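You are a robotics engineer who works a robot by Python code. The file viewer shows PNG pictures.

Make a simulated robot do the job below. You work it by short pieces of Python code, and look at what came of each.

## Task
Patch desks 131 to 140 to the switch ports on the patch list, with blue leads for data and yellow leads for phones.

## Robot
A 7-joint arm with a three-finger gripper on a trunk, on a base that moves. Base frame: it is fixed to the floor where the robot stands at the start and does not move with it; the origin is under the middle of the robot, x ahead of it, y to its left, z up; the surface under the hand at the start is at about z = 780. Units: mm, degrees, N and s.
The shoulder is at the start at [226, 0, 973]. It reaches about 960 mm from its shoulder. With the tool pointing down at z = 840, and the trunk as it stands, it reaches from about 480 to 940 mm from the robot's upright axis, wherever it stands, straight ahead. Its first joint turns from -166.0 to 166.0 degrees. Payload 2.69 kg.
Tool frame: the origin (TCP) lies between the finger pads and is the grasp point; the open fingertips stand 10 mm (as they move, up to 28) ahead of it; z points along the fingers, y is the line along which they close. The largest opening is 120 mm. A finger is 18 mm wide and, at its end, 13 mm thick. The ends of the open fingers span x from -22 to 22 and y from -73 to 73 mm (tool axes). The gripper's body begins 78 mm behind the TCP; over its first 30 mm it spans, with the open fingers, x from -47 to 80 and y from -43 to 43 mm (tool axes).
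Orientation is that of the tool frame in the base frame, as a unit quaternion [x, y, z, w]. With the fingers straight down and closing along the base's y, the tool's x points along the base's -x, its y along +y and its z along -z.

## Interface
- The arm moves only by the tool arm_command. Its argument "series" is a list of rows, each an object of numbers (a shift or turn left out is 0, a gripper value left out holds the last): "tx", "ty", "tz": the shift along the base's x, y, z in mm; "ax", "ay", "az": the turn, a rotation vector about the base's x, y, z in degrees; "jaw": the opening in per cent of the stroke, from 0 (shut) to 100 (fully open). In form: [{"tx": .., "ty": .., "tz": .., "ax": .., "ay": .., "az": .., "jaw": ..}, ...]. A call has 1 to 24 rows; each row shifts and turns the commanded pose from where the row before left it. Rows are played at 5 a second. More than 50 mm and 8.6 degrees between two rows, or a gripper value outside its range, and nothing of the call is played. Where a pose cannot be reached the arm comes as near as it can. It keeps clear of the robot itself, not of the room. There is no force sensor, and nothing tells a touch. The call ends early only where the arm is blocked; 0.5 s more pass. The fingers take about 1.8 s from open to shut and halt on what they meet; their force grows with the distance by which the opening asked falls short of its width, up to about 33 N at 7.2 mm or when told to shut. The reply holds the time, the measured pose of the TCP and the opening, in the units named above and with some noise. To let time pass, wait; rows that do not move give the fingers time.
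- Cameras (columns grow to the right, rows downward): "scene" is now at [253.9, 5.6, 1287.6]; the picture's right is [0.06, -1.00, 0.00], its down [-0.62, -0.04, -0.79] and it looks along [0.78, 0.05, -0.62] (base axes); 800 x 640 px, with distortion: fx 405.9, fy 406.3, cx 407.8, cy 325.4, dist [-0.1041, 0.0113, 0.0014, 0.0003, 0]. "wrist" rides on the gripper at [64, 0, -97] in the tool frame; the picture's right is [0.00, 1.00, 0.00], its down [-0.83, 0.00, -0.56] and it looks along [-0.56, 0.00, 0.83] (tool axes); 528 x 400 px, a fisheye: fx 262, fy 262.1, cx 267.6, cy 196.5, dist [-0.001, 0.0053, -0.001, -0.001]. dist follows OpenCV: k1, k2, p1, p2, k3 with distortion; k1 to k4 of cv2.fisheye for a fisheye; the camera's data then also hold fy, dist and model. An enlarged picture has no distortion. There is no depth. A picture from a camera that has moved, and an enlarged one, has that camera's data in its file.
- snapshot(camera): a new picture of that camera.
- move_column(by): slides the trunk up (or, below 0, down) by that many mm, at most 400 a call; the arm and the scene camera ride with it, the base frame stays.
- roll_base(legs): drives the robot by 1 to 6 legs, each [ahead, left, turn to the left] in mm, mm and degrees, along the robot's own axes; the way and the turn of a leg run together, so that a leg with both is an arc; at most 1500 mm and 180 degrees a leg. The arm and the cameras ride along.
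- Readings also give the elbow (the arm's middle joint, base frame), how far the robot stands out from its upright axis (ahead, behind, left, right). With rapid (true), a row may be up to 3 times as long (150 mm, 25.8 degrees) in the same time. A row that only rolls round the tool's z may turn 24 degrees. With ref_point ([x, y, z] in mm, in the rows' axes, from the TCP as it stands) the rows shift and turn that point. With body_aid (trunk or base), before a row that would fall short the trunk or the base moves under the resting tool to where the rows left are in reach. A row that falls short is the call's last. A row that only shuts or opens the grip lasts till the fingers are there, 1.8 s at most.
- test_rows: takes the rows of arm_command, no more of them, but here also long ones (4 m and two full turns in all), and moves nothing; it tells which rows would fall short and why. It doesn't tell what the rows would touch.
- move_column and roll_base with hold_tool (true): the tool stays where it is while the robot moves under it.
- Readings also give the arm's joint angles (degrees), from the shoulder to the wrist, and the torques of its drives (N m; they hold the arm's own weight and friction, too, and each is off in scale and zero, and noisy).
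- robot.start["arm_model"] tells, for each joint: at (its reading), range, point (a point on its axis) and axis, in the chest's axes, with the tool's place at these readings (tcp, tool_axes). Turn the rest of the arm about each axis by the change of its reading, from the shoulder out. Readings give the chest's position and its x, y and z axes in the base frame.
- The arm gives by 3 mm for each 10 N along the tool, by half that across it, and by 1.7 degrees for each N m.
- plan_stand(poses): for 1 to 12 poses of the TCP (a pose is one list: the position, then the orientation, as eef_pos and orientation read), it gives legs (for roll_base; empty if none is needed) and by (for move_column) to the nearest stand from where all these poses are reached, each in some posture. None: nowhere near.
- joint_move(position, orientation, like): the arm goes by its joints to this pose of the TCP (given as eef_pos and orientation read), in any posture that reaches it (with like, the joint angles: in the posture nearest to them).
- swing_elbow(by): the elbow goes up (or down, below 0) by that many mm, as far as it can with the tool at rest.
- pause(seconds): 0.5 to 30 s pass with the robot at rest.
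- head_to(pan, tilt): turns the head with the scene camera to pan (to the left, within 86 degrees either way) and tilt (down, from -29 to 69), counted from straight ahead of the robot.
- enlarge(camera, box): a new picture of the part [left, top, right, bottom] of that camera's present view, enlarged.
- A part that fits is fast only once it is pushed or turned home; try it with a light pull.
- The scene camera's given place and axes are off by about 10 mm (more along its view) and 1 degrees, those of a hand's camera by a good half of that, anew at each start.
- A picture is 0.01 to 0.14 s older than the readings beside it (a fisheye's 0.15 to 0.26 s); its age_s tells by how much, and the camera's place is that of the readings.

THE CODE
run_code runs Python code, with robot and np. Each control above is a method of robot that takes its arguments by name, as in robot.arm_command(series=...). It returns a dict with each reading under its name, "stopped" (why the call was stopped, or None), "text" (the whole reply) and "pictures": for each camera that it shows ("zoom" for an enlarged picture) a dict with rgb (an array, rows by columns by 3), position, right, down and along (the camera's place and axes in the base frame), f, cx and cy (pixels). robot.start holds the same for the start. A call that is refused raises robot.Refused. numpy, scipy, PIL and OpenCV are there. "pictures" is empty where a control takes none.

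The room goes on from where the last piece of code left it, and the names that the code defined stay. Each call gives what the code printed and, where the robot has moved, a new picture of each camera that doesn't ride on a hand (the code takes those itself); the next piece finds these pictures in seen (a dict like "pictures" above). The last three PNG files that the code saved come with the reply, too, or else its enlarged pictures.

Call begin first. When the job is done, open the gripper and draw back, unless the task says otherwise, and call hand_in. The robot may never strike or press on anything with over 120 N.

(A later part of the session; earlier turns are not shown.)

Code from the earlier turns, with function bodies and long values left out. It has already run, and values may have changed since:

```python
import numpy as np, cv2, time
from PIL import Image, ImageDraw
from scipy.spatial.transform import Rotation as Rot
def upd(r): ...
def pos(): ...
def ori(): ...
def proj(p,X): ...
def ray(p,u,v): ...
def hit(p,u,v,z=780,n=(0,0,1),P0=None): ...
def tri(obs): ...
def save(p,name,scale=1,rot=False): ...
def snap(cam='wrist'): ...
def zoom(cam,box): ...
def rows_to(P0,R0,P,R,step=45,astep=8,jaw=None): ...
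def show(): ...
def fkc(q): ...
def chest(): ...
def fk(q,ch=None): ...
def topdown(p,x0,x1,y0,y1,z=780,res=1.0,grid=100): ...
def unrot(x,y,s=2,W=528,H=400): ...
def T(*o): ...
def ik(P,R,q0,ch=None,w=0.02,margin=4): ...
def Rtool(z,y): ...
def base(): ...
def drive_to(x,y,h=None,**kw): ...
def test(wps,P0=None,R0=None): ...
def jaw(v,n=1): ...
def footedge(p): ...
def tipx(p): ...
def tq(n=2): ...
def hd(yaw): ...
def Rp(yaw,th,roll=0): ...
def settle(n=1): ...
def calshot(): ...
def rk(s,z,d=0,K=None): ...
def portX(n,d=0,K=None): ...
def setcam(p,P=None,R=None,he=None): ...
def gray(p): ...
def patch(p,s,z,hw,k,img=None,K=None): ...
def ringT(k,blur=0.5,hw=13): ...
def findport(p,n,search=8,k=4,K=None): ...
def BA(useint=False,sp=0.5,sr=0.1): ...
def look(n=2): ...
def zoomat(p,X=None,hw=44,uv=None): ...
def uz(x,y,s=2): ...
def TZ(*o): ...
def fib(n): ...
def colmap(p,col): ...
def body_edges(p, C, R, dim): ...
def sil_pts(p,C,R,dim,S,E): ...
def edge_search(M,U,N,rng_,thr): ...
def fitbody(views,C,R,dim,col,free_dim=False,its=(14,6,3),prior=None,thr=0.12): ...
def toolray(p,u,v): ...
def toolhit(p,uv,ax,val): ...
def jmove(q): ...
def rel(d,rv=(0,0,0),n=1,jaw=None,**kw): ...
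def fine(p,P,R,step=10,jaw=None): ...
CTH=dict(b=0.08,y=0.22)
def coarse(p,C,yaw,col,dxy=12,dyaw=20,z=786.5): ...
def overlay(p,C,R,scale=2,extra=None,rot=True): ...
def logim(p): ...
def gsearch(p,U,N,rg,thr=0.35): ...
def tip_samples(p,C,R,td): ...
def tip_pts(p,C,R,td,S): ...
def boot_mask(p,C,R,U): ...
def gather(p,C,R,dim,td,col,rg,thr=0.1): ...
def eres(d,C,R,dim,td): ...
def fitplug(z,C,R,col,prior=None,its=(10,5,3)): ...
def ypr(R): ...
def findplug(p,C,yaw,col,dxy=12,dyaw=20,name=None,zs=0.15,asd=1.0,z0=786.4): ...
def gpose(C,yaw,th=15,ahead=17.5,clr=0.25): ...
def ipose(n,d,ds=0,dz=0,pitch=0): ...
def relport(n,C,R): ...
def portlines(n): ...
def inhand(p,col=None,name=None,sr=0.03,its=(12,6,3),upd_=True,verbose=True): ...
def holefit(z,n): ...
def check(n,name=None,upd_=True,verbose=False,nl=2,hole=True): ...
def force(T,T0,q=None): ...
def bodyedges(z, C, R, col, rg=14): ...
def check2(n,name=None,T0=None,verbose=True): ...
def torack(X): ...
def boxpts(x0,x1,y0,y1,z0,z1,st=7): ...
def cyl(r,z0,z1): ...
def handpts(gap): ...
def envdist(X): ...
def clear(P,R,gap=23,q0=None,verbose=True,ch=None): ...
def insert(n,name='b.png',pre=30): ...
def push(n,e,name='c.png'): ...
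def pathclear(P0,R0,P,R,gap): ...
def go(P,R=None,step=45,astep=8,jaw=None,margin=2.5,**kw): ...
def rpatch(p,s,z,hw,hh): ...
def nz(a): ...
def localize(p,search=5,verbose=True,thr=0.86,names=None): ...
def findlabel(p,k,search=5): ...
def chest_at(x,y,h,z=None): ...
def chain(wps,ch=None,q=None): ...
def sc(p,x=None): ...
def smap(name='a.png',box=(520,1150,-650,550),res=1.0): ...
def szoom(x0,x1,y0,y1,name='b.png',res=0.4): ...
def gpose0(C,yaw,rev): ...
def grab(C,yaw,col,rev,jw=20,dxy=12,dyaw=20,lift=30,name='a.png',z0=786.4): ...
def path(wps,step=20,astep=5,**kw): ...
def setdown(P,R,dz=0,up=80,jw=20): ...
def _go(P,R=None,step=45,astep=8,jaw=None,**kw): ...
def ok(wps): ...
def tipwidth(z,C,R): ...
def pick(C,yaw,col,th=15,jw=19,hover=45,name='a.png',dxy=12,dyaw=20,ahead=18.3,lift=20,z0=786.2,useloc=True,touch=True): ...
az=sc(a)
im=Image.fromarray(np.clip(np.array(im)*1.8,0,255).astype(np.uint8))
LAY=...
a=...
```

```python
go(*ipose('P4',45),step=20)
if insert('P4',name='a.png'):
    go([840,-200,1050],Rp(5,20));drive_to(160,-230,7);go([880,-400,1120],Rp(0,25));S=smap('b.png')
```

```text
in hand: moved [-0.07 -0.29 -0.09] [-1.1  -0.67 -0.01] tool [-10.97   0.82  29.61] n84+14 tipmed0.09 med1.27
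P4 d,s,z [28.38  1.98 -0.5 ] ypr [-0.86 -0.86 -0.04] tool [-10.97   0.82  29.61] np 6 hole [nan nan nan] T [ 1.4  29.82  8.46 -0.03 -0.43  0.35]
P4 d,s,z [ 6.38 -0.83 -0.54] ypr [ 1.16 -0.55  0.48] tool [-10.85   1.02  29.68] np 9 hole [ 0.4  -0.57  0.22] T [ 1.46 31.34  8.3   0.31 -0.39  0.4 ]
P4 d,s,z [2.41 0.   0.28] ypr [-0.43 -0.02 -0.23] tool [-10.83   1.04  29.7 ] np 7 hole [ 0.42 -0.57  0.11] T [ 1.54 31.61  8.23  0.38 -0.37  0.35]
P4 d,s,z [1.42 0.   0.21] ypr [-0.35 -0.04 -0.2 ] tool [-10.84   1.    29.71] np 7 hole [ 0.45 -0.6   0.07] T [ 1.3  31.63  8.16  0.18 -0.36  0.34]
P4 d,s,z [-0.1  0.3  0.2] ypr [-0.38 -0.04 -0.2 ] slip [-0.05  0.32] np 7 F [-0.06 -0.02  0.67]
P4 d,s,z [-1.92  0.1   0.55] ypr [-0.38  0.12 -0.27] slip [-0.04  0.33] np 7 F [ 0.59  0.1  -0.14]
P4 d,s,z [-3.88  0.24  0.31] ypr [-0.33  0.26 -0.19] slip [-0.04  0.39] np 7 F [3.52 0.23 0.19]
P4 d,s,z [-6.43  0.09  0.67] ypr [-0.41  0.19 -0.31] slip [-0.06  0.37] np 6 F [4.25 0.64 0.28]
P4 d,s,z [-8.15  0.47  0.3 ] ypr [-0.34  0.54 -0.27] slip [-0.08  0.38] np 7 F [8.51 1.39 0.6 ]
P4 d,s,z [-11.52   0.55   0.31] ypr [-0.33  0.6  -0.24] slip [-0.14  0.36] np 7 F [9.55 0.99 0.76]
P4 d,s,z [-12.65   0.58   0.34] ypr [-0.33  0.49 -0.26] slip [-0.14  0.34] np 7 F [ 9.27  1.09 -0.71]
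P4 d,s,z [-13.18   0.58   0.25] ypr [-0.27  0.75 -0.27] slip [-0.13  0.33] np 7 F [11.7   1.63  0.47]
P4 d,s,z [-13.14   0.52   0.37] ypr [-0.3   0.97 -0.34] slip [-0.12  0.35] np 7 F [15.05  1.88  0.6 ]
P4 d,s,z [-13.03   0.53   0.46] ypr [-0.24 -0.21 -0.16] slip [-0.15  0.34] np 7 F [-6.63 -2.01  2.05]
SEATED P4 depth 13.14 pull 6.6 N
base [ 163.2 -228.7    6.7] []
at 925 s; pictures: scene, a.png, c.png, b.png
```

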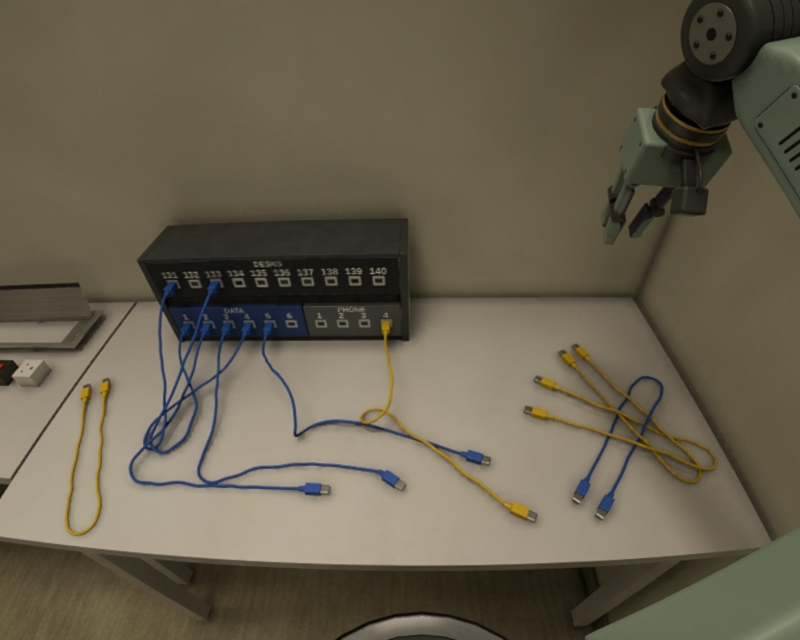

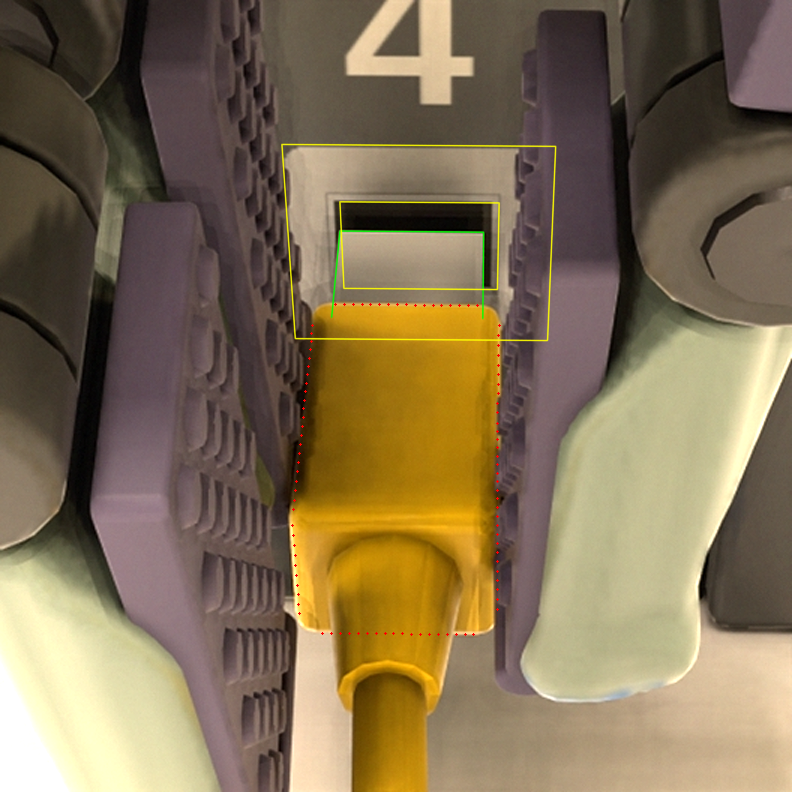

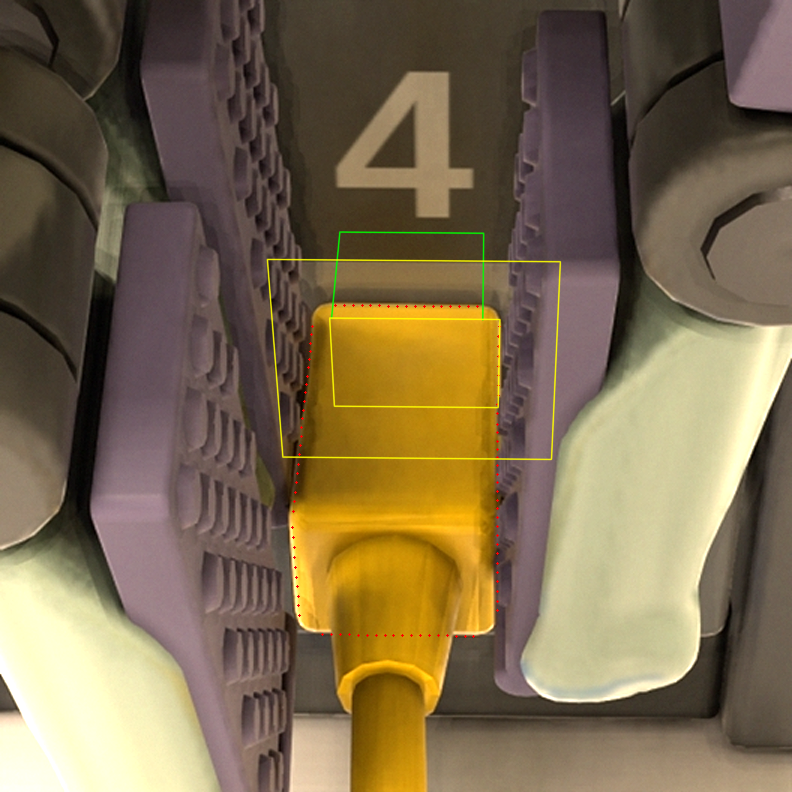

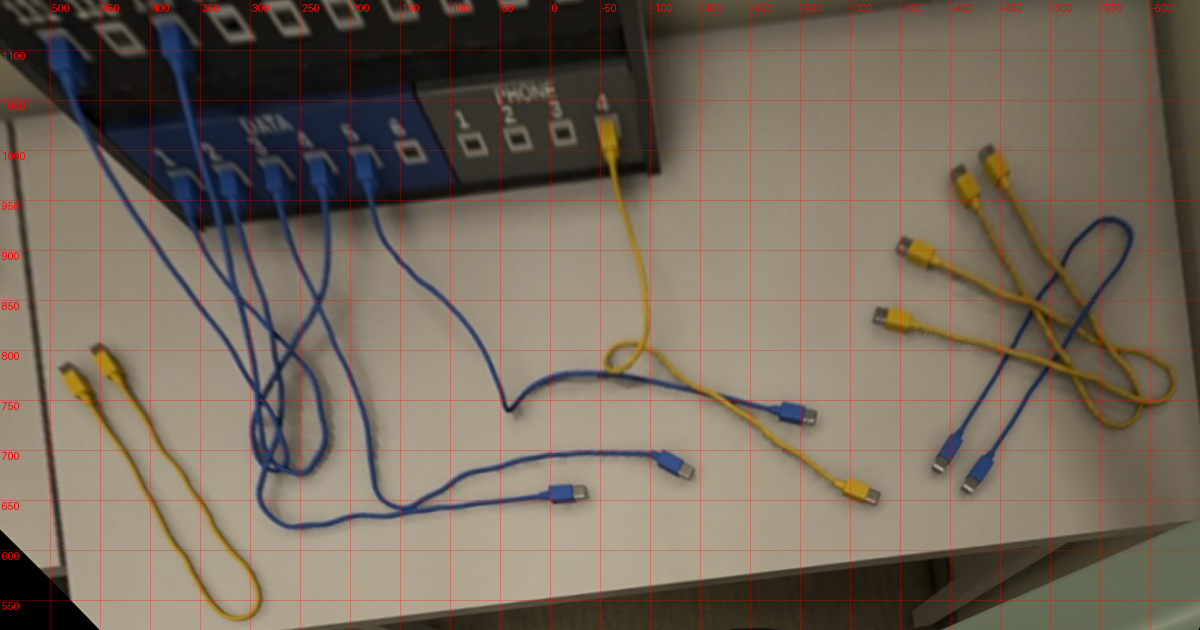

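```python
W7_=[([830,-380,960],Rp(70,15)),gpose([828,-351],75),([810,-420,960],Rp(72,15)),([810,-450,1100],Rp(60,28)),([820,-450,1220],Rp(48,50)),([830,-440,1350],Rp(40,68)),([840,-430,1470],Rp(35,80))]
chain(W7_)
if ok(W7_):
    go(*W7_[0]);pick([828,-351],75,'y',name='c.png');path(W7_[2:5],step=15);settle();save(snap('scene'),'a.png');p=look(1);save(p,'b.png',1.5,True);show()
```

```text
clear hand(rack,back,right) [283. 279. 149.] arm [368. 293.  62.] ik err 0.0 [  82.   84.  -61.  102.  101. -108.  -40.]
clear hand(rack,back,right) [273. 282. 158.] arm [310. 292.  72.] ik err 0.0 [ 87.  72. -75. 108.  88. -99. -48.]
clear hand(rack,back,right) [328. 303. 110.] arm [407. 316.  56.] ik err 0.0 [  87.   84.  -62.  100.  102. -109.  -48.]
clear hand(rack,back,right) [363. 316.  71.] arm [534. 361.  45.] ik err 0.0 [  86.   93.  -50.   86.  114. -111.  -40.]
clear hand(rack,back,right) [411. 302.  47.] arm [604. 420.  14.] ik err 0.0 [  87.   95.  -39.   79.  120. -100.  -29.]
clear hand(rack,back,right) [477. 290.  55.] arm [601. 456.  22.] ik err 0.0 [ 85. 101. -31.  73. 122. -88. -20.]
clear hand(rack,back,right) [561. 280.  72.] arm [590. 467.  41.] ik err 0.0 [ 81. 111. -28.  61. 121. -80. -17.]
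every row is in reach
plug [ 828.13 -348.91  786.21] ypr [75.5   0.06  0.25] score 2.00 n56+20 inl67 med0.17
plug [ 827.13 -349.18  786.14] ypr [75.3   0.15 -0.69] score 2.00 n67+21 inl80 med0.25
plug [ 828.19 -349.46  786.17] ypr [75.13  0.53  0.75] score 2.00 n71+21 inl80 med0.34
at grip: err fwd,lat,z [ 0.01 -0.27 -0.3 ] read z 812.4 F [-0.52 -0.51 -4.95] touched True
gap 14.5
  in hand: moved [0.4  0.09 0.42] [-0.07  0.81 -0.01] tool [-11.36   1.09  29.42] n85+21 tipmed0.06 med0.28
   plug ypr in tool [-0.07  1.07 -0.02]
t 949.5 pos [821.3, -450.1, 1218.5] q [-0.37, 0.826, 0.173, 0.389] gap 14.5 J [93.1, 100.9, -48.6, 79.3, 130.6, -93.1, -34.0] elbow [437.4, -548.7, 1124.9]
at 950 s; pictures: scene, c.png, a.png, b.png
```

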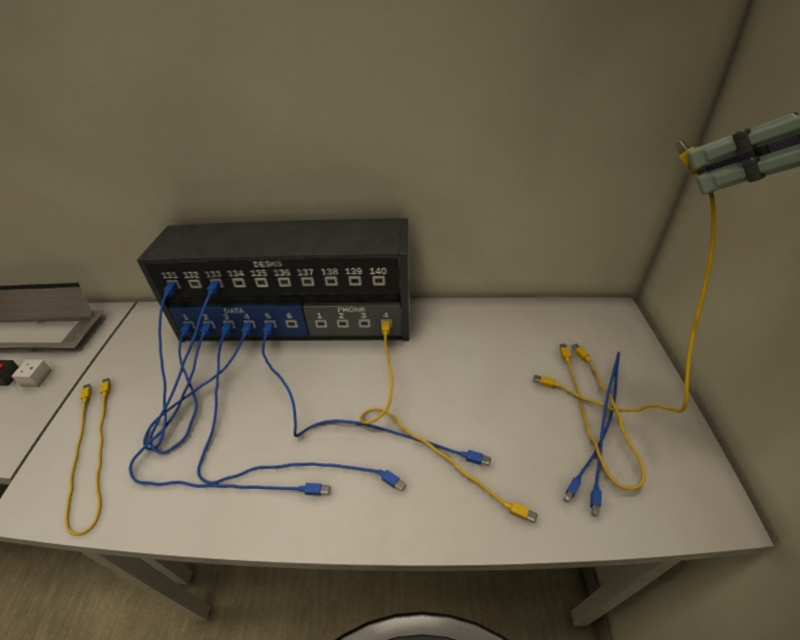

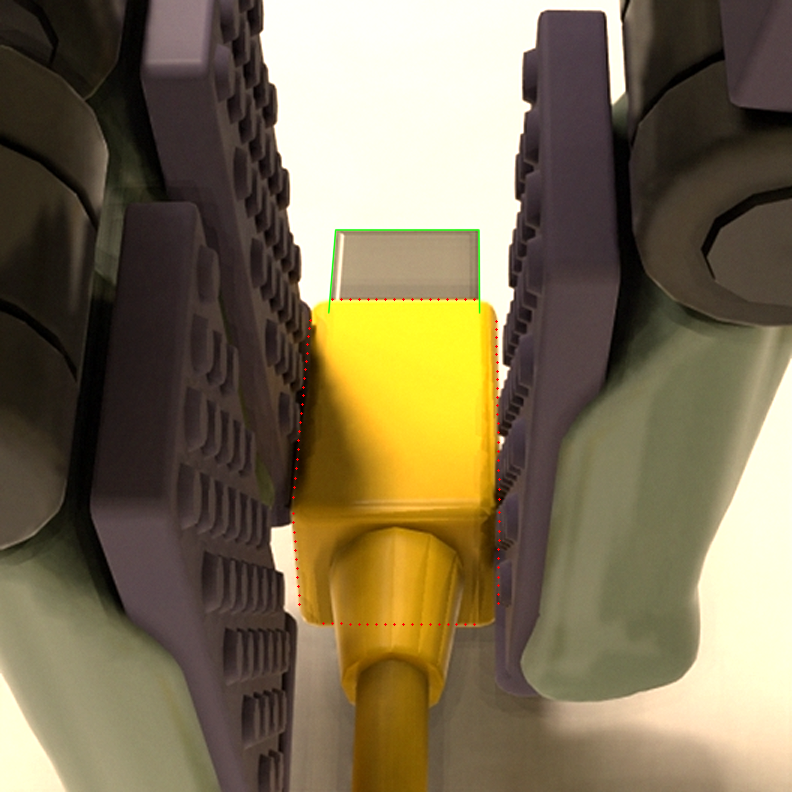

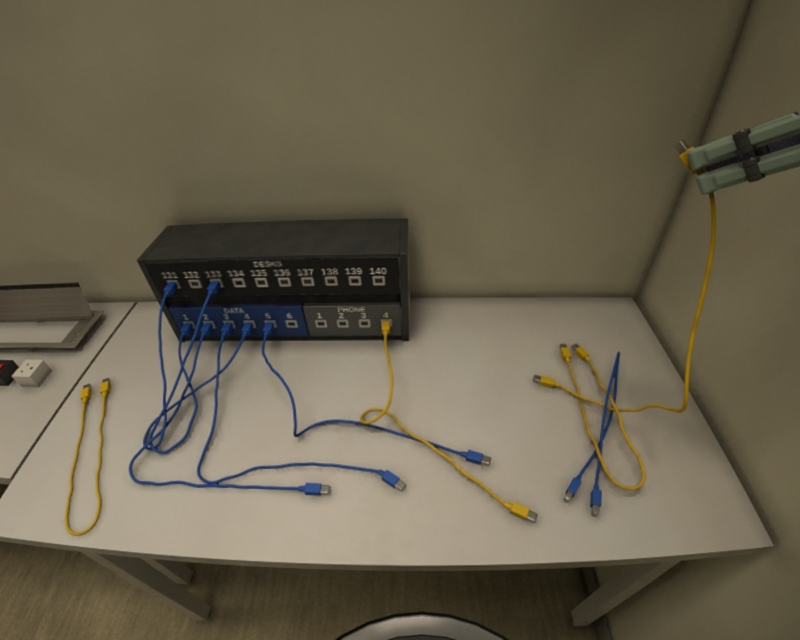

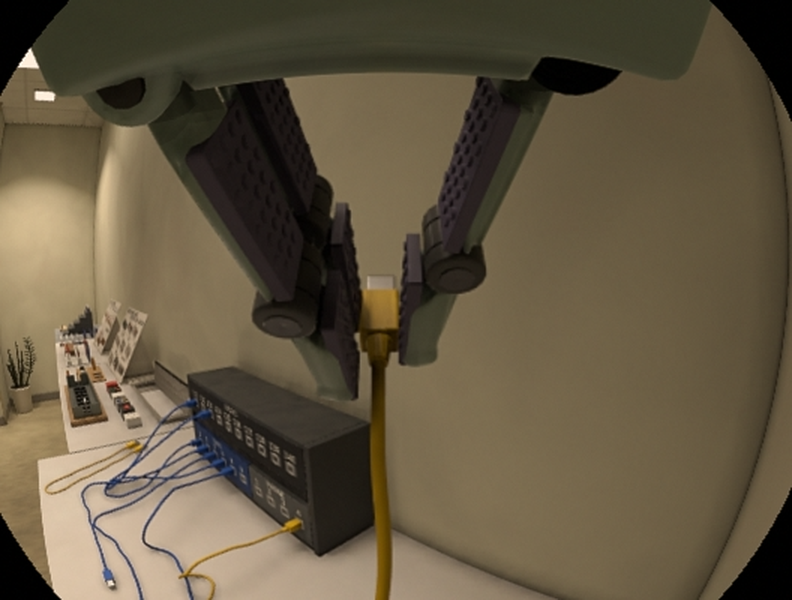

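```python
def pile(name,c=(610,400),hw=130):
    save(zoom('scene',[c[0]-hw,c[1]-hw*.8,c[0]+hw,c[1]+hw*.8]),name)
pile('a.png')
go([830,-425,1300],Rp(42,62),step=10,astep=3);settle();pile('b.png')
go([835,-425,1380],Rp(38,72),step=10,astep=3);settle();pile('c.png');show()
```

```text
t 955.0 pos [836.0, -423.4, 1380.7] q [-0.263, 0.766, 0.191, 0.555] gap 15.0 J [91.1, 107.1, -39.3, 74.0, 132.5, -77.2, -21.6] elbow [441.6, -534.0, 1166.0]
at 955 s; pictures: scene, a.png, b.png, c.png
```

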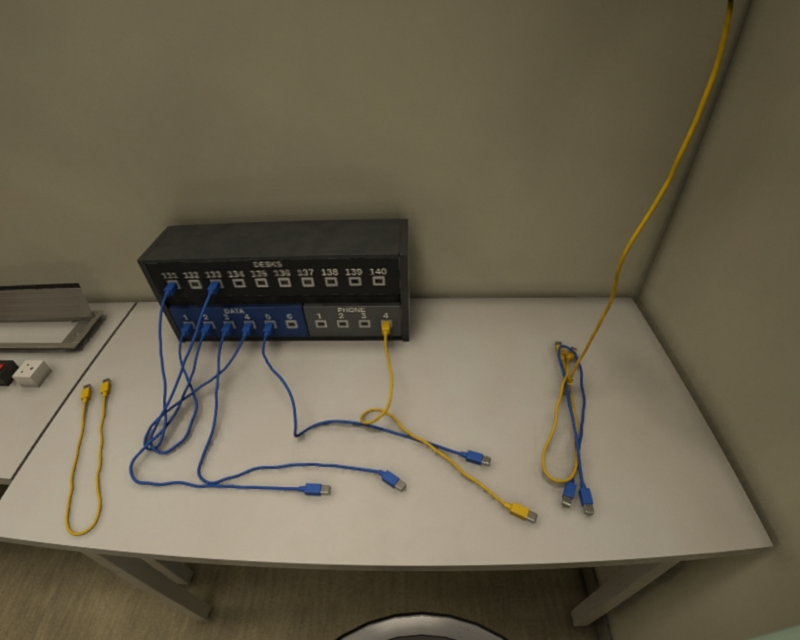

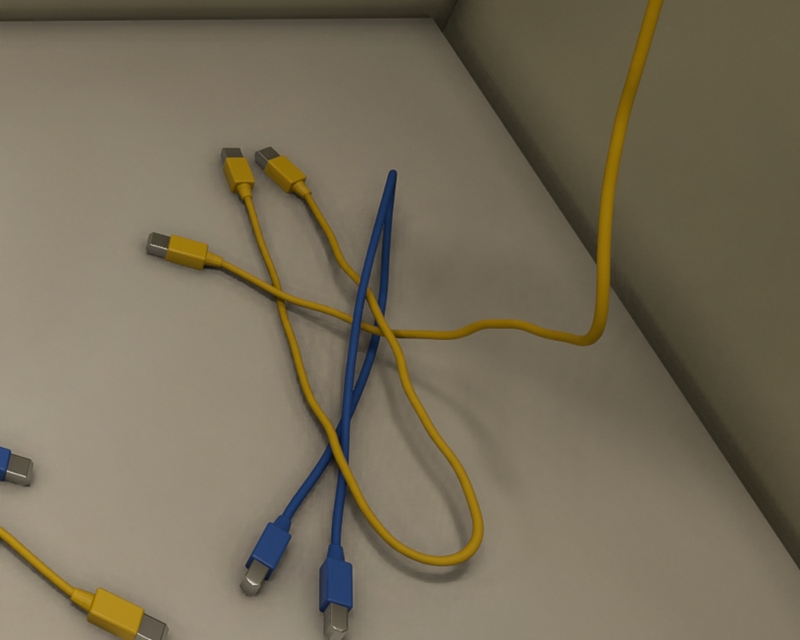

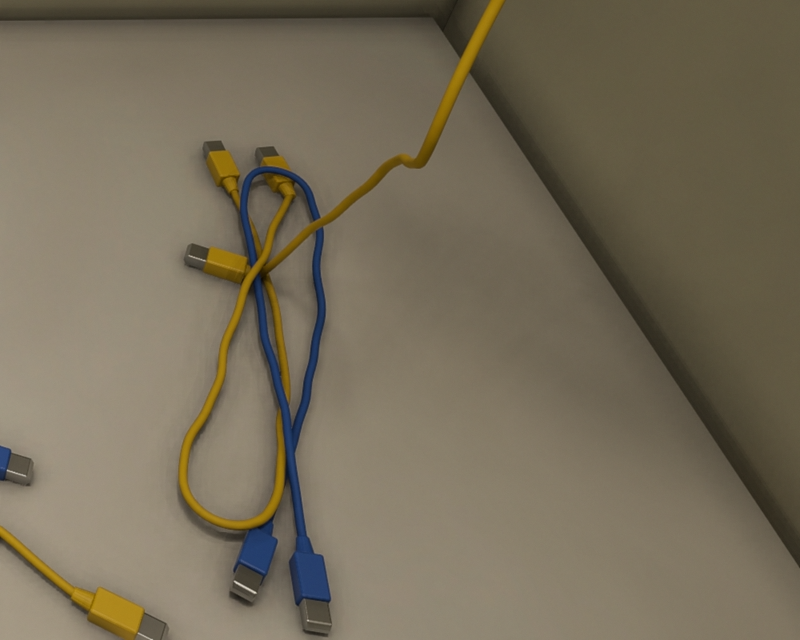

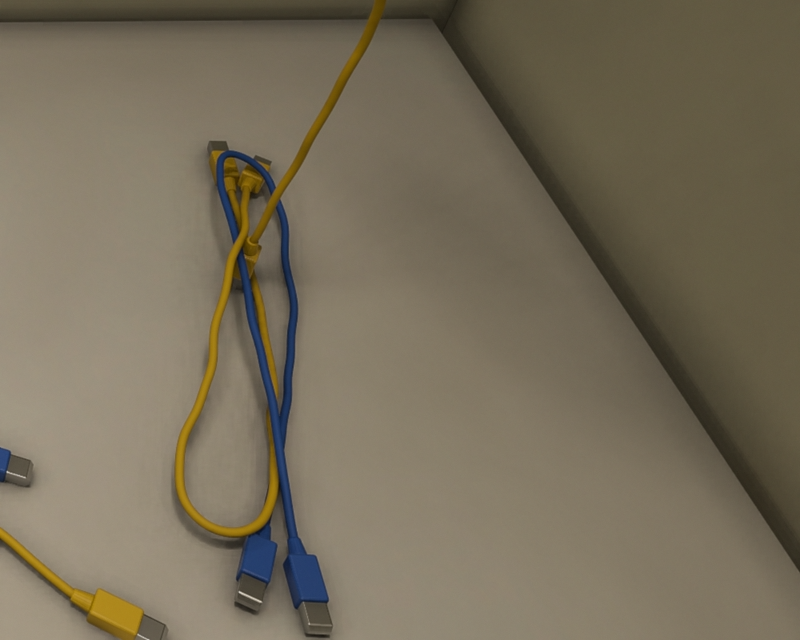

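```python
import inspect
print(pos(), ori(), base())
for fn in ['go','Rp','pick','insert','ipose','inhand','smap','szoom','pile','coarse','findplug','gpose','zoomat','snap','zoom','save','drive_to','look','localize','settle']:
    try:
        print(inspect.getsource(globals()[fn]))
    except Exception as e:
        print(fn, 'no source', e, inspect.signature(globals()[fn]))
p=snap('scene')
```

```text
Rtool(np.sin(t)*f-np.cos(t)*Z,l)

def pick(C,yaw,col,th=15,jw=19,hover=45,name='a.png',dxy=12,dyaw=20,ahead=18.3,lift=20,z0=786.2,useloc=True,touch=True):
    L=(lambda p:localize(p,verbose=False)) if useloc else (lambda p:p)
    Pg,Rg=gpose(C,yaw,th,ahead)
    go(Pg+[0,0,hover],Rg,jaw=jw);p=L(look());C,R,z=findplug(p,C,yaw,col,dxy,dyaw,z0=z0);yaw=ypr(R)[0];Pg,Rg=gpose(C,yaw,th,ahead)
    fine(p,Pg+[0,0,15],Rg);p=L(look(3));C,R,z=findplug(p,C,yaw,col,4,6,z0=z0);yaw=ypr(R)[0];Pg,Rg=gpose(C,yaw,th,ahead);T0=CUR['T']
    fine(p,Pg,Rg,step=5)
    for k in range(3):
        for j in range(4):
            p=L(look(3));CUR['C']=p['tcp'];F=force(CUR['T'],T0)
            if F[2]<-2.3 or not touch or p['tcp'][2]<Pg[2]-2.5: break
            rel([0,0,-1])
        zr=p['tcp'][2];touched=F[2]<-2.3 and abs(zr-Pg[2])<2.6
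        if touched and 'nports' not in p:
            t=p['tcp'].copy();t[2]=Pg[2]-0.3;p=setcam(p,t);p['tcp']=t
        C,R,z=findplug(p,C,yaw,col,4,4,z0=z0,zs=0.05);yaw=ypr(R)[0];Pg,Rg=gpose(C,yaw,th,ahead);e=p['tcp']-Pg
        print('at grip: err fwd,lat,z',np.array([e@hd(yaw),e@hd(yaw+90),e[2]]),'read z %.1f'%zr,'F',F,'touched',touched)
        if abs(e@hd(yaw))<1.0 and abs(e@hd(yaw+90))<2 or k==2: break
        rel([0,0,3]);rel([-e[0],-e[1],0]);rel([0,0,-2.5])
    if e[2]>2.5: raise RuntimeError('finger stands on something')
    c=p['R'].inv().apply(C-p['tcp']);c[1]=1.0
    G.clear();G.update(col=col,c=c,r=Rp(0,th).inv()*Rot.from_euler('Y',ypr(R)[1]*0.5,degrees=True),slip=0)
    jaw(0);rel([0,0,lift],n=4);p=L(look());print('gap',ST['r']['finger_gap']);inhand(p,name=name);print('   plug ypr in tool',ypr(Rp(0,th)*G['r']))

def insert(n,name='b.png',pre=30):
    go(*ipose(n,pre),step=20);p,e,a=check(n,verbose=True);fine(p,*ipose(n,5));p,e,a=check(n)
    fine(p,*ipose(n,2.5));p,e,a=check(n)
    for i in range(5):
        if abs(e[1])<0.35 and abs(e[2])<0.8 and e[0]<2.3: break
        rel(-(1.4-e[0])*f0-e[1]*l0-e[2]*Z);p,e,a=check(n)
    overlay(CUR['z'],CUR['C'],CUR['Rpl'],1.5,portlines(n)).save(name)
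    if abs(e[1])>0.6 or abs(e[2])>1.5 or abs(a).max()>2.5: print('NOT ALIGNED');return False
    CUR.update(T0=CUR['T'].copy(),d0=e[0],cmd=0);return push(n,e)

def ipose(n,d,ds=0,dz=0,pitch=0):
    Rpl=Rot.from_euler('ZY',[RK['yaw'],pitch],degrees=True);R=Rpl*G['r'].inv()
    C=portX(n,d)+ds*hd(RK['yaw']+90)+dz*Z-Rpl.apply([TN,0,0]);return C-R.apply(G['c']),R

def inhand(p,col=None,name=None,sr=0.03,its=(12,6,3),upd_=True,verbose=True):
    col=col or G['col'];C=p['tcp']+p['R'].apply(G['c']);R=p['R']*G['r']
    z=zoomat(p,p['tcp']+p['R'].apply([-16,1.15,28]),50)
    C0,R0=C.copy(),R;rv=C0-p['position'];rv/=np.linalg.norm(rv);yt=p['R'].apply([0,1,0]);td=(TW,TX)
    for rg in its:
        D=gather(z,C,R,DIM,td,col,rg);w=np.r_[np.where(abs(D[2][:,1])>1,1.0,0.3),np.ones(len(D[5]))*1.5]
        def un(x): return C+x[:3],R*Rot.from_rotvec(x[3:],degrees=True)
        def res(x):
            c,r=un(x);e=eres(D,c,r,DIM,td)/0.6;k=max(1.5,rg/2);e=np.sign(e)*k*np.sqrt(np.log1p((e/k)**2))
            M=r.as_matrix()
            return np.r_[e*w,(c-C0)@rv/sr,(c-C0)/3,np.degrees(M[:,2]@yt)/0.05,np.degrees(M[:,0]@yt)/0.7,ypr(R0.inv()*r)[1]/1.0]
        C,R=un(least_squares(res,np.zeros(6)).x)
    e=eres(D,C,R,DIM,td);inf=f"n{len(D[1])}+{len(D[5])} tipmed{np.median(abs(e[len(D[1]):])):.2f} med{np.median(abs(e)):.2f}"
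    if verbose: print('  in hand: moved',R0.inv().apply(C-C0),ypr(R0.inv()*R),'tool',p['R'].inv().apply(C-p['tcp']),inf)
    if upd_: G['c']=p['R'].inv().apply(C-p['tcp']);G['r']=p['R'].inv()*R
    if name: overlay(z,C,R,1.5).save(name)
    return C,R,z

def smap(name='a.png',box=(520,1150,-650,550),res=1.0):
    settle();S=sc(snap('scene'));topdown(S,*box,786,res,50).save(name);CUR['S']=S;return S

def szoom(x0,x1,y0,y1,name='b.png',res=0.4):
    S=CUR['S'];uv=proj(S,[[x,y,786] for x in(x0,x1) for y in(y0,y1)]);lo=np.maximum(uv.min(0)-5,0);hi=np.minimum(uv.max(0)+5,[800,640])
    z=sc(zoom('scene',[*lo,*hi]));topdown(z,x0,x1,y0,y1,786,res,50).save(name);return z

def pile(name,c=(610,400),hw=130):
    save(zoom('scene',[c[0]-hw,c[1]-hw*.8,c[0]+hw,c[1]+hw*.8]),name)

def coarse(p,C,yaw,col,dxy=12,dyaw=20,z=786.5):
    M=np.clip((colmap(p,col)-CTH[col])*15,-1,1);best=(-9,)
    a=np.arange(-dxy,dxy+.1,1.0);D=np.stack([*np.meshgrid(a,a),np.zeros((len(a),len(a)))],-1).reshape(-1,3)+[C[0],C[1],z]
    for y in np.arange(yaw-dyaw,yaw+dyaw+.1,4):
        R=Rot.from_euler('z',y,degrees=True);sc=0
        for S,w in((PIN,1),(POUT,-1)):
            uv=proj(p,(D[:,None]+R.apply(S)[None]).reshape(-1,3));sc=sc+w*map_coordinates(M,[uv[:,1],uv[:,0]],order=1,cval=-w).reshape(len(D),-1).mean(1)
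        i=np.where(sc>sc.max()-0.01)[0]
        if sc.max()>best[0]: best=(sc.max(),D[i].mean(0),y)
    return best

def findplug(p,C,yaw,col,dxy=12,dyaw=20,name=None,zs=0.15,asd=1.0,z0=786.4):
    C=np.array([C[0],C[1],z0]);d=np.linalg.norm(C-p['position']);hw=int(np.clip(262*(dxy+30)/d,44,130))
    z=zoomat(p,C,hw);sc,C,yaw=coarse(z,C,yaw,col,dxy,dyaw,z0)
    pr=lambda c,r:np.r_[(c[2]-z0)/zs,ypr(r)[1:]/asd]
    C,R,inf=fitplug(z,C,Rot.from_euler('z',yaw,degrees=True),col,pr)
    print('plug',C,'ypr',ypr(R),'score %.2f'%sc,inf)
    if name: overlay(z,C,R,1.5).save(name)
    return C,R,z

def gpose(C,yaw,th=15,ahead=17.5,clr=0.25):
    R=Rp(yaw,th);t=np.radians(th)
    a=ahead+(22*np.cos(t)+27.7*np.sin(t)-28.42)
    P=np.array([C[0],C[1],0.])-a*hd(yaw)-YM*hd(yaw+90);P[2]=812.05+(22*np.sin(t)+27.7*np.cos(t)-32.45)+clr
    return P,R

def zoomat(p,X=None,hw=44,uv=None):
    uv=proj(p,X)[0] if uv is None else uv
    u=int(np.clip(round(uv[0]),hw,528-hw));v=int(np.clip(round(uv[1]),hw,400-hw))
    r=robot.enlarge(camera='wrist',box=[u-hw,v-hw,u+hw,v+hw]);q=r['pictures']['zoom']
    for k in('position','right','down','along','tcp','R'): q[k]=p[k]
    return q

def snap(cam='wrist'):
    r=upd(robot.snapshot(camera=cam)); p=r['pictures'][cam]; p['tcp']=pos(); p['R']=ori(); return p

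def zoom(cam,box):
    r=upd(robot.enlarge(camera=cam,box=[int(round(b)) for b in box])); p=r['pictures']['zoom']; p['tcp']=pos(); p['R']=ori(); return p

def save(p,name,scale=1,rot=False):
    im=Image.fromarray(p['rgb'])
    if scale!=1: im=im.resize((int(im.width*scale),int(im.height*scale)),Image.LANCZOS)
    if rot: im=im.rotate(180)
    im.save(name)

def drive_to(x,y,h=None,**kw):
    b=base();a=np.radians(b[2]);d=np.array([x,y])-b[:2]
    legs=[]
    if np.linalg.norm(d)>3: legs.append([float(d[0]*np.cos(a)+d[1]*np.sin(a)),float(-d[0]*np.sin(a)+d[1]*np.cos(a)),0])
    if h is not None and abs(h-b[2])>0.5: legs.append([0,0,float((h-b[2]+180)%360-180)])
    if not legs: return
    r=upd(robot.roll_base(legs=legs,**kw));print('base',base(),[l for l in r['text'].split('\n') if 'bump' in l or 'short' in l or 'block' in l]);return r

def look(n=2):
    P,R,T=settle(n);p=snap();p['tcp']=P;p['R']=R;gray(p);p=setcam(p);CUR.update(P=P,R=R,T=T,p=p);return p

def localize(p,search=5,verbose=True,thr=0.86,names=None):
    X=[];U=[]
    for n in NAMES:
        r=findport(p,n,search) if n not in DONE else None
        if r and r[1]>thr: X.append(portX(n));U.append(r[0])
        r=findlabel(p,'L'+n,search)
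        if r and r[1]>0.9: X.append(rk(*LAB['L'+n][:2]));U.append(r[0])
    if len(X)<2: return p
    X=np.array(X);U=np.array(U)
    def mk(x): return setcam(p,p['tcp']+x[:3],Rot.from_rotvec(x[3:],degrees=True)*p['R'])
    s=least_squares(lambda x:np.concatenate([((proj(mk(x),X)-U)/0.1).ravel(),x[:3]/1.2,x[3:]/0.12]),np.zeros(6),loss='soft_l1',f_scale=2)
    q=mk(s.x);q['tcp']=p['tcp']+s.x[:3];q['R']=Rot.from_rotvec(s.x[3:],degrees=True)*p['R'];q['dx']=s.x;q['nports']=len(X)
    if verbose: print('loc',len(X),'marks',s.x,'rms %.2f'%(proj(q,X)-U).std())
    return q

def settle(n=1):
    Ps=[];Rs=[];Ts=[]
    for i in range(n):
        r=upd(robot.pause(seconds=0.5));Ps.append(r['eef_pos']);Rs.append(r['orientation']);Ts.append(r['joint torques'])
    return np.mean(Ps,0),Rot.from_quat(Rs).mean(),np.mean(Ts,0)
at 955 s; pictures: none, as the robot has not moved
```

```python
print(pos(), ypr(ori()), base())
p=snap('scene');save(p,'a.png',1.5)
pile('b.png')
save(snap(),'c.png',2)
```

```text
[ 836.  -423.4 1380.7] [-142.19   71.86  179.87] [ 163.7 -229.     6.7]
at 955 s; pictures: a.png, b.png, c.png
```

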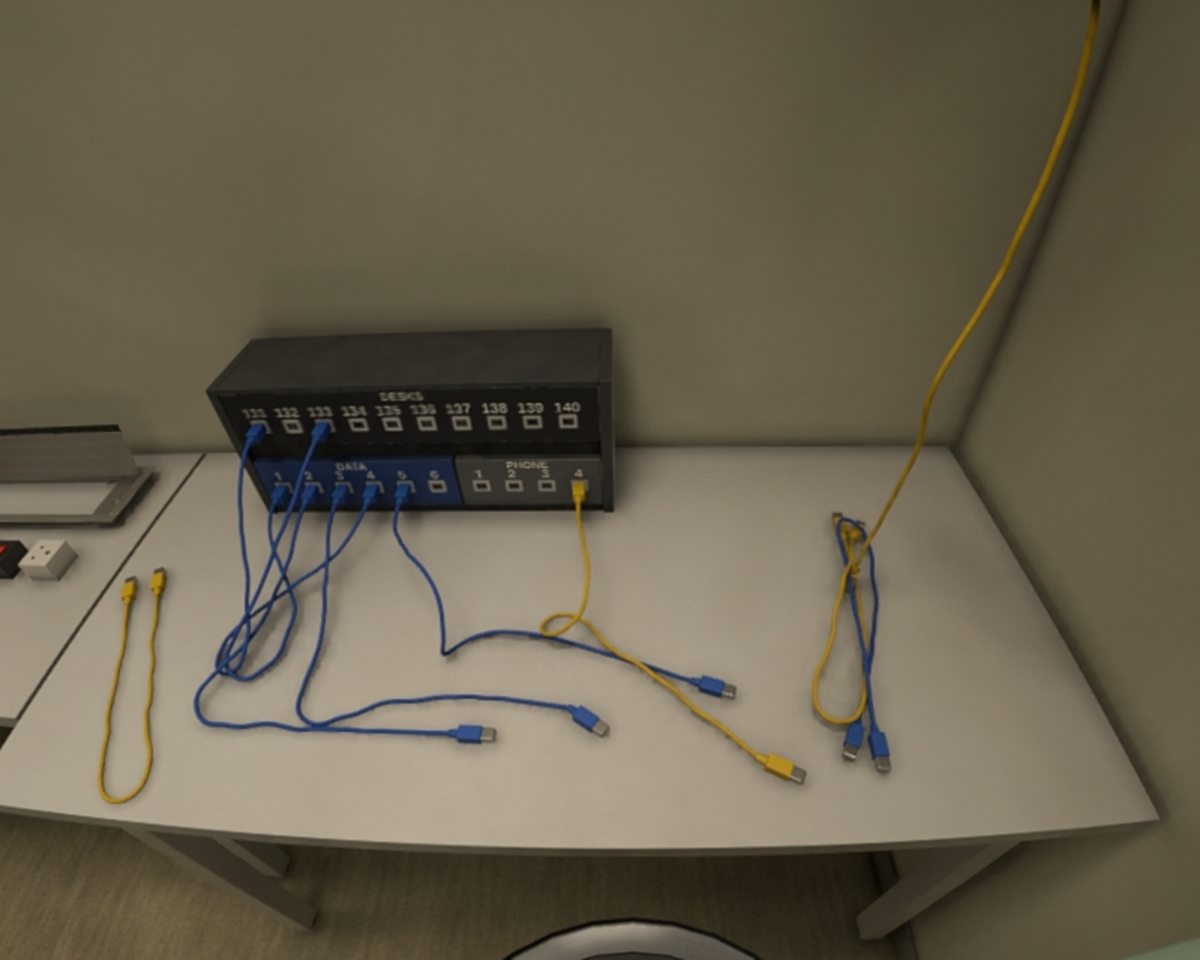

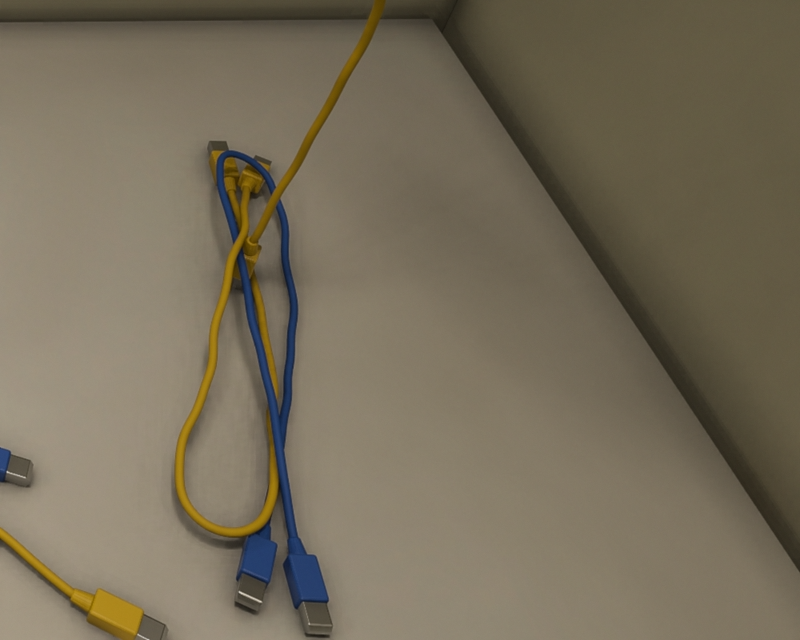

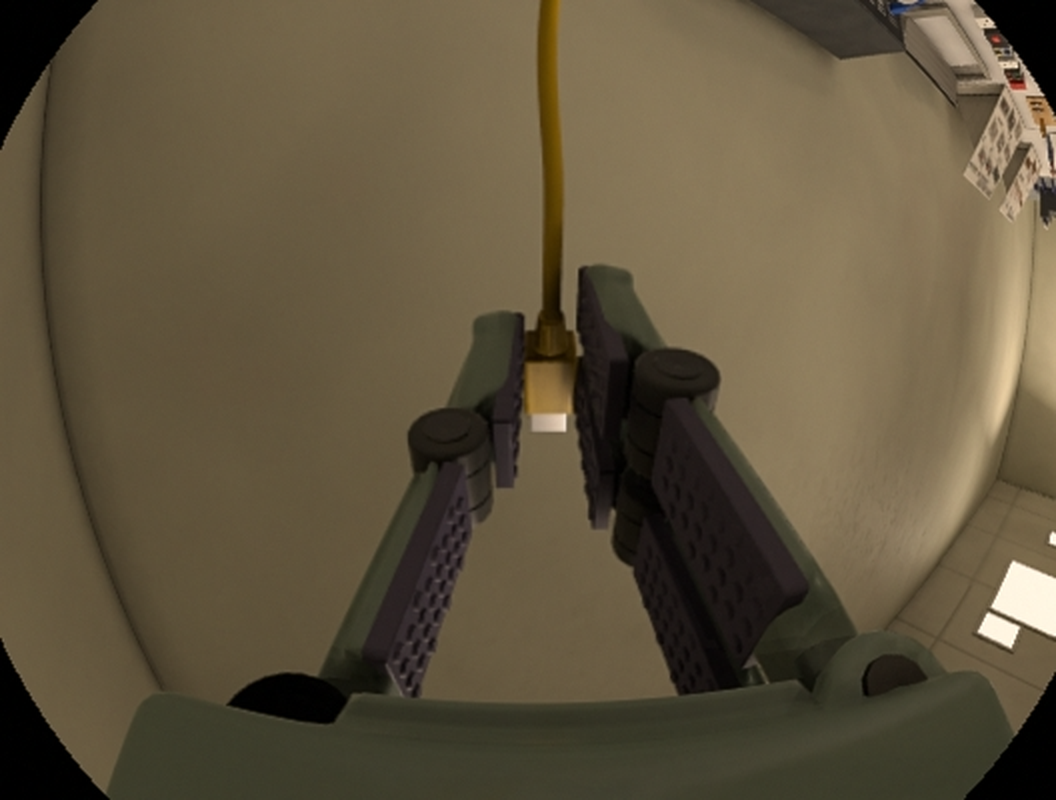

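```python
go(np.array([838,-425,1415.]),Rp(37,75),step=12);settle()
pile('a.png',c=(575,385),hw=70)
go(np.array([840,-425,1445.]),Rp(36,78),step=12);settle()
pile('b.png',c=(575,385),hw=70)
print(pos())
```

```text
[ 839.  -426.2 1444.3]
at 960 s; pictures: scene, a.png, b.png
```

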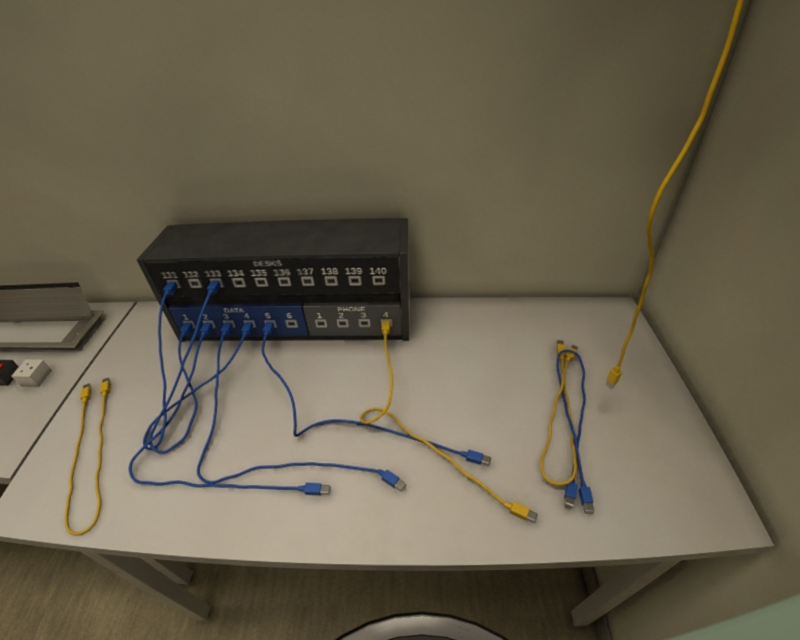

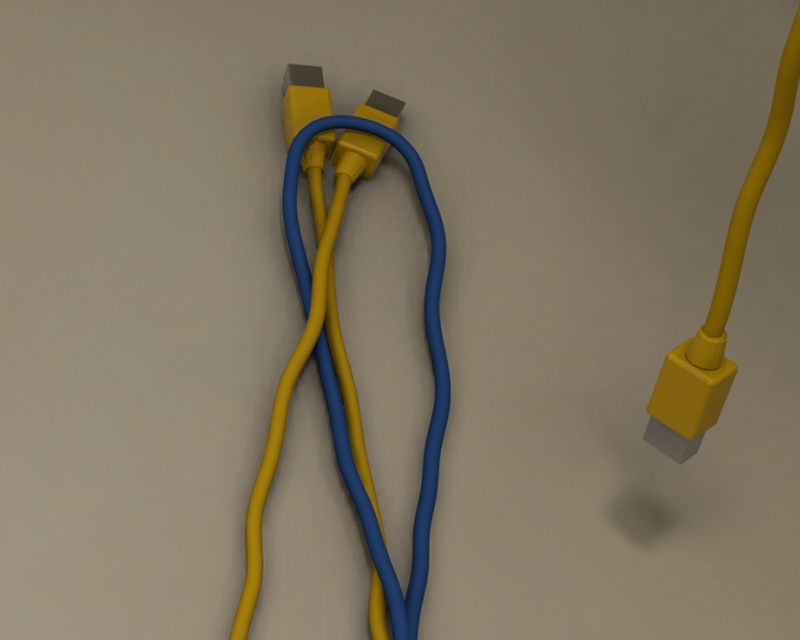

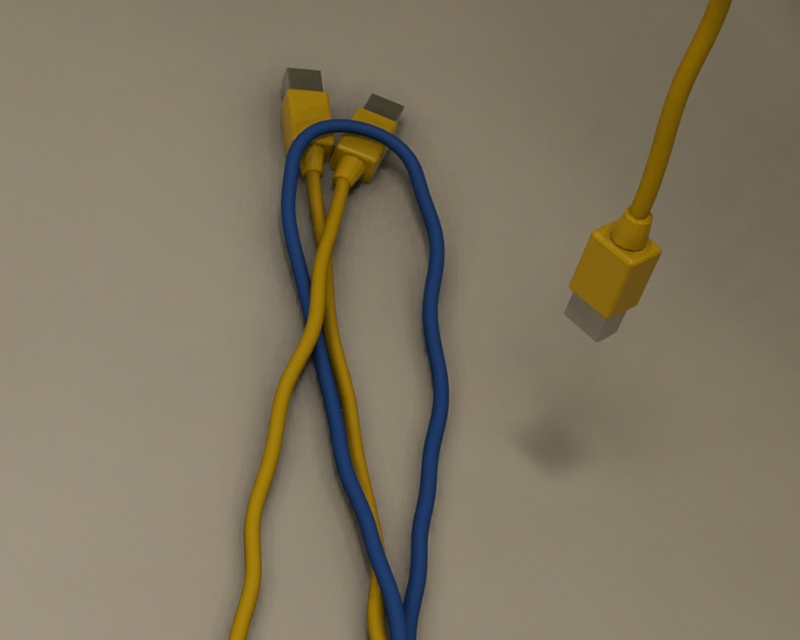

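```python
wps=[(np.array([830,-470,1450.]),Rp(15,78))]
chain(wps);print(ok(wps))
```

```text
clear hand(rack,back,right) [568. 300.  94.] arm [671. 505.  79.] ik err 0.0 [ 99. 114. -38.  76. 121. -65.  -6.]
every row is in reach
True
at 961 s; pictures: scene
```

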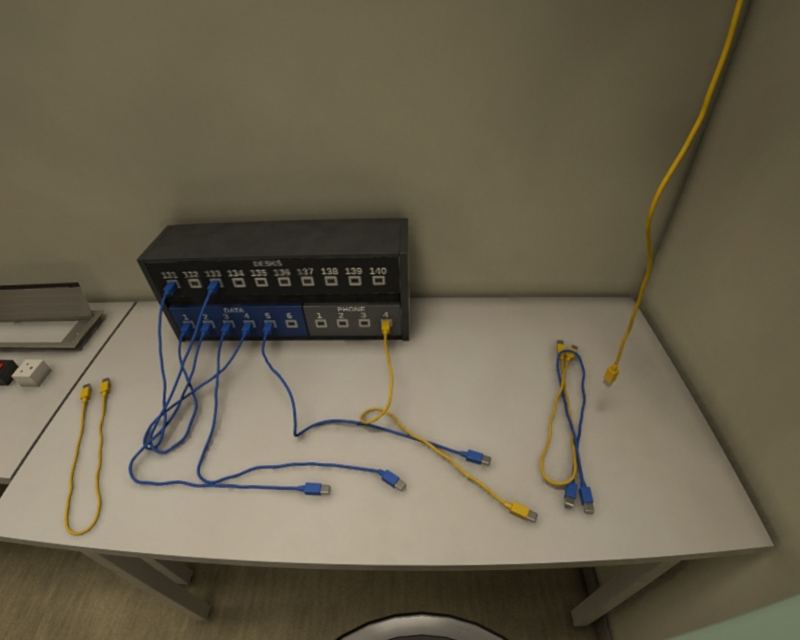

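```python
def hang(uv,col,zc,name='a.png',hw=28):
    z=sc(zoom('scene',[uv[0]-hw,uv[1]-hw*.8,uv[0]+hw,uv[1]+hw*.8]))
    M=colmap(z,col)>CTH[col]
    from scipy.ndimage import distance_transform_edt as edt
    D=edt(M);v,u=np.unravel_index(D.argmax(),D.shape)
    C0=np.ravel(hit(z,[[u,v]],zc))[:3];out=[]
    for ro in range(0,180,30):
        R0=Rot.from_euler('ZY',[ro,90],degrees=True)
        try:
            C,R,inf=fitplug(z,C0,R0,col,lambda c,r:[(c[2]-zc)/8],its=(20,12,6,3))
        except Exception as e: continue
        Mx=R.as_matrix();out.append((C,R,inf));print(ro,C,'axis',Mx[:,0].round(2),'flat normal yaw %.0f'%(np.degrees(np.arctan2(Mx[1,2],Mx[0,2]))%180),inf)
    b=min(out,key=lambda o:float(o[2].split('med')[1]));overlay(z,b[0],b[1],1).save(name);return b
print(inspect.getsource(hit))
settle(2);b=hang((610,376),'y',840)
```

```text
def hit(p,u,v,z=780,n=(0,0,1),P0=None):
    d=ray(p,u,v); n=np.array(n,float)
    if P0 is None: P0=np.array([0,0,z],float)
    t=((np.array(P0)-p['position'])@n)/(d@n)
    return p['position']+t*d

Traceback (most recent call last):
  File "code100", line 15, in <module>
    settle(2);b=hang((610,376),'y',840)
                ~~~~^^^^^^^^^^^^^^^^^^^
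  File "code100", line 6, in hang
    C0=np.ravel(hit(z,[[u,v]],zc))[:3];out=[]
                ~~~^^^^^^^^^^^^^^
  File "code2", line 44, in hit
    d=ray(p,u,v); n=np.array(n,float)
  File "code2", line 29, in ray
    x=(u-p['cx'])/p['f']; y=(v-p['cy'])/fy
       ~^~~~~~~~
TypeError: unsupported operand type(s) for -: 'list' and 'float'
at 962 s; pictures: scene, 1749_zoom.png
```

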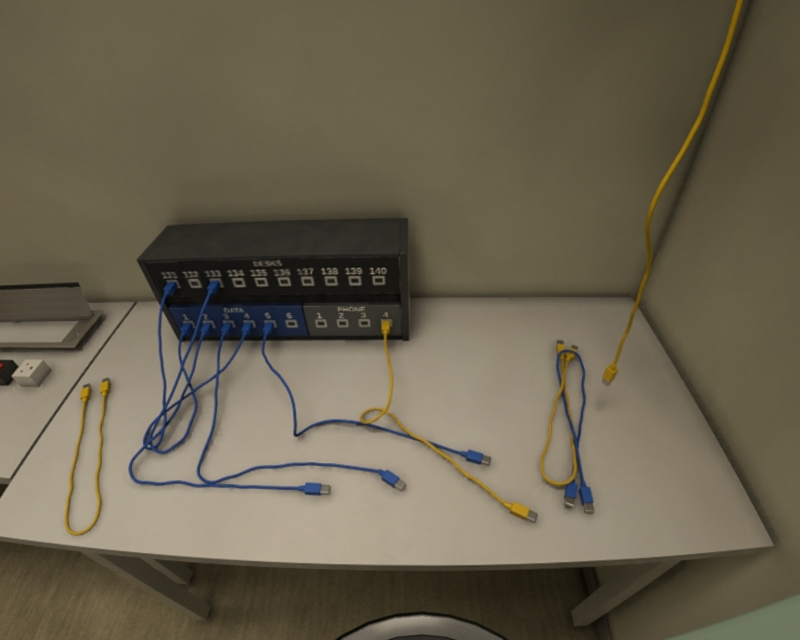

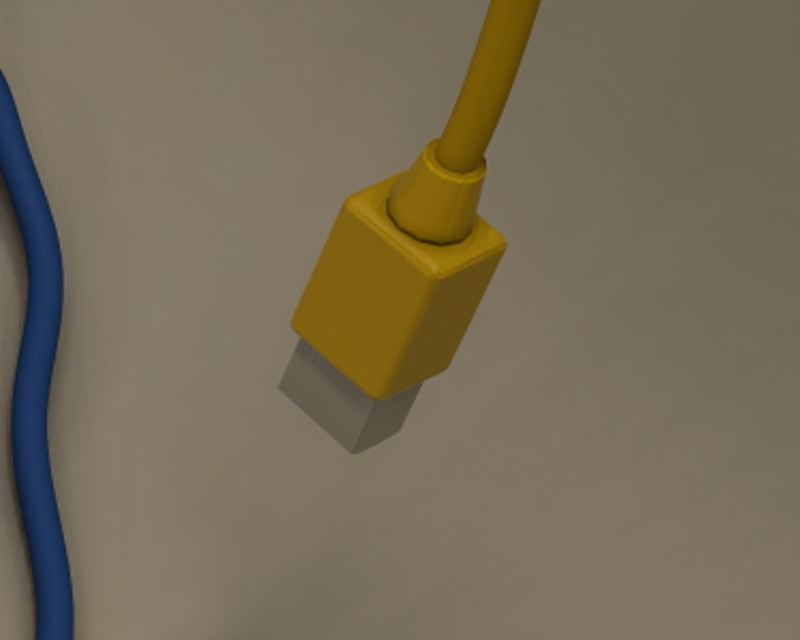

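```python
def hang(uv,col,zc,name='a.png',hw=28):
    z=sc(zoom('scene',[uv[0]-hw,uv[1]-hw*.8,uv[0]+hw,uv[1]+hw*.8]))
    M=colmap(z,col)>CTH[col]
    from scipy.ndimage import distance_transform_edt as edt
    D=edt(M);v,u=np.unravel_index(D.argmax(),D.shape)
    C0=hit(z,float(u),float(v),zc);out=[]
    for ro in range(0,180,30):
        R0=Rot.from_euler('ZY',[ro,90],degrees=True)
        try:
            C,R,inf=fitplug(z,C0,R0,col,lambda c,r:[(c[2]-zc)/8],its=(30,20,12,6,3))
        except Exception as e: print(e);continue
        Mx=R.as_matrix();out.append((C,R,inf));print(ro,C,'axis',Mx[:,0].round(2),'flat normal yaw %.0f'%(np.degrees(np.arctan2(Mx[1,2],Mx[0,2]))%180),inf)
    b=min(out,key=lambda o:float(o[2].split('med')[1]));overlay(z,b[0],b[1],1).save(name);return b
b=hang((610,376),'y',840)
```

```text
0 [ 832.34 -432.84  892.7 ] axis [-0.04 -0.   -1.  ] flat normal yaw 172 n57+7 inl46 med0.14
30 [ 828.63 -430.76  898.01] axis [ 0.04 -0.05 -1.  ] flat normal yaw 32 n69+0 inl66 med0.16
60 [ 813.62 -421.94  910.57] axis [ 0.86 -0.27 -0.44] flat normal yaw 71 n41+8 inl38 med0.33
90 [ 845.78 -440.68  878.26] axis [-0.02 -0.01 -1.  ] flat normal yaw 122 n88+18 inl105 med0.13
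120 [ 845.58 -440.58  878.45] axis [-0.02 -0.01 -1.  ] flat normal yaw 123 n87+21 inl108 med0.13
150 [ 767.77 -395.64  961.38] axis [ 0.41 -0.25 -0.88] flat normal yaw 150 n63+14 inl59 med0.65
at 962 s; pictures: a.png
```

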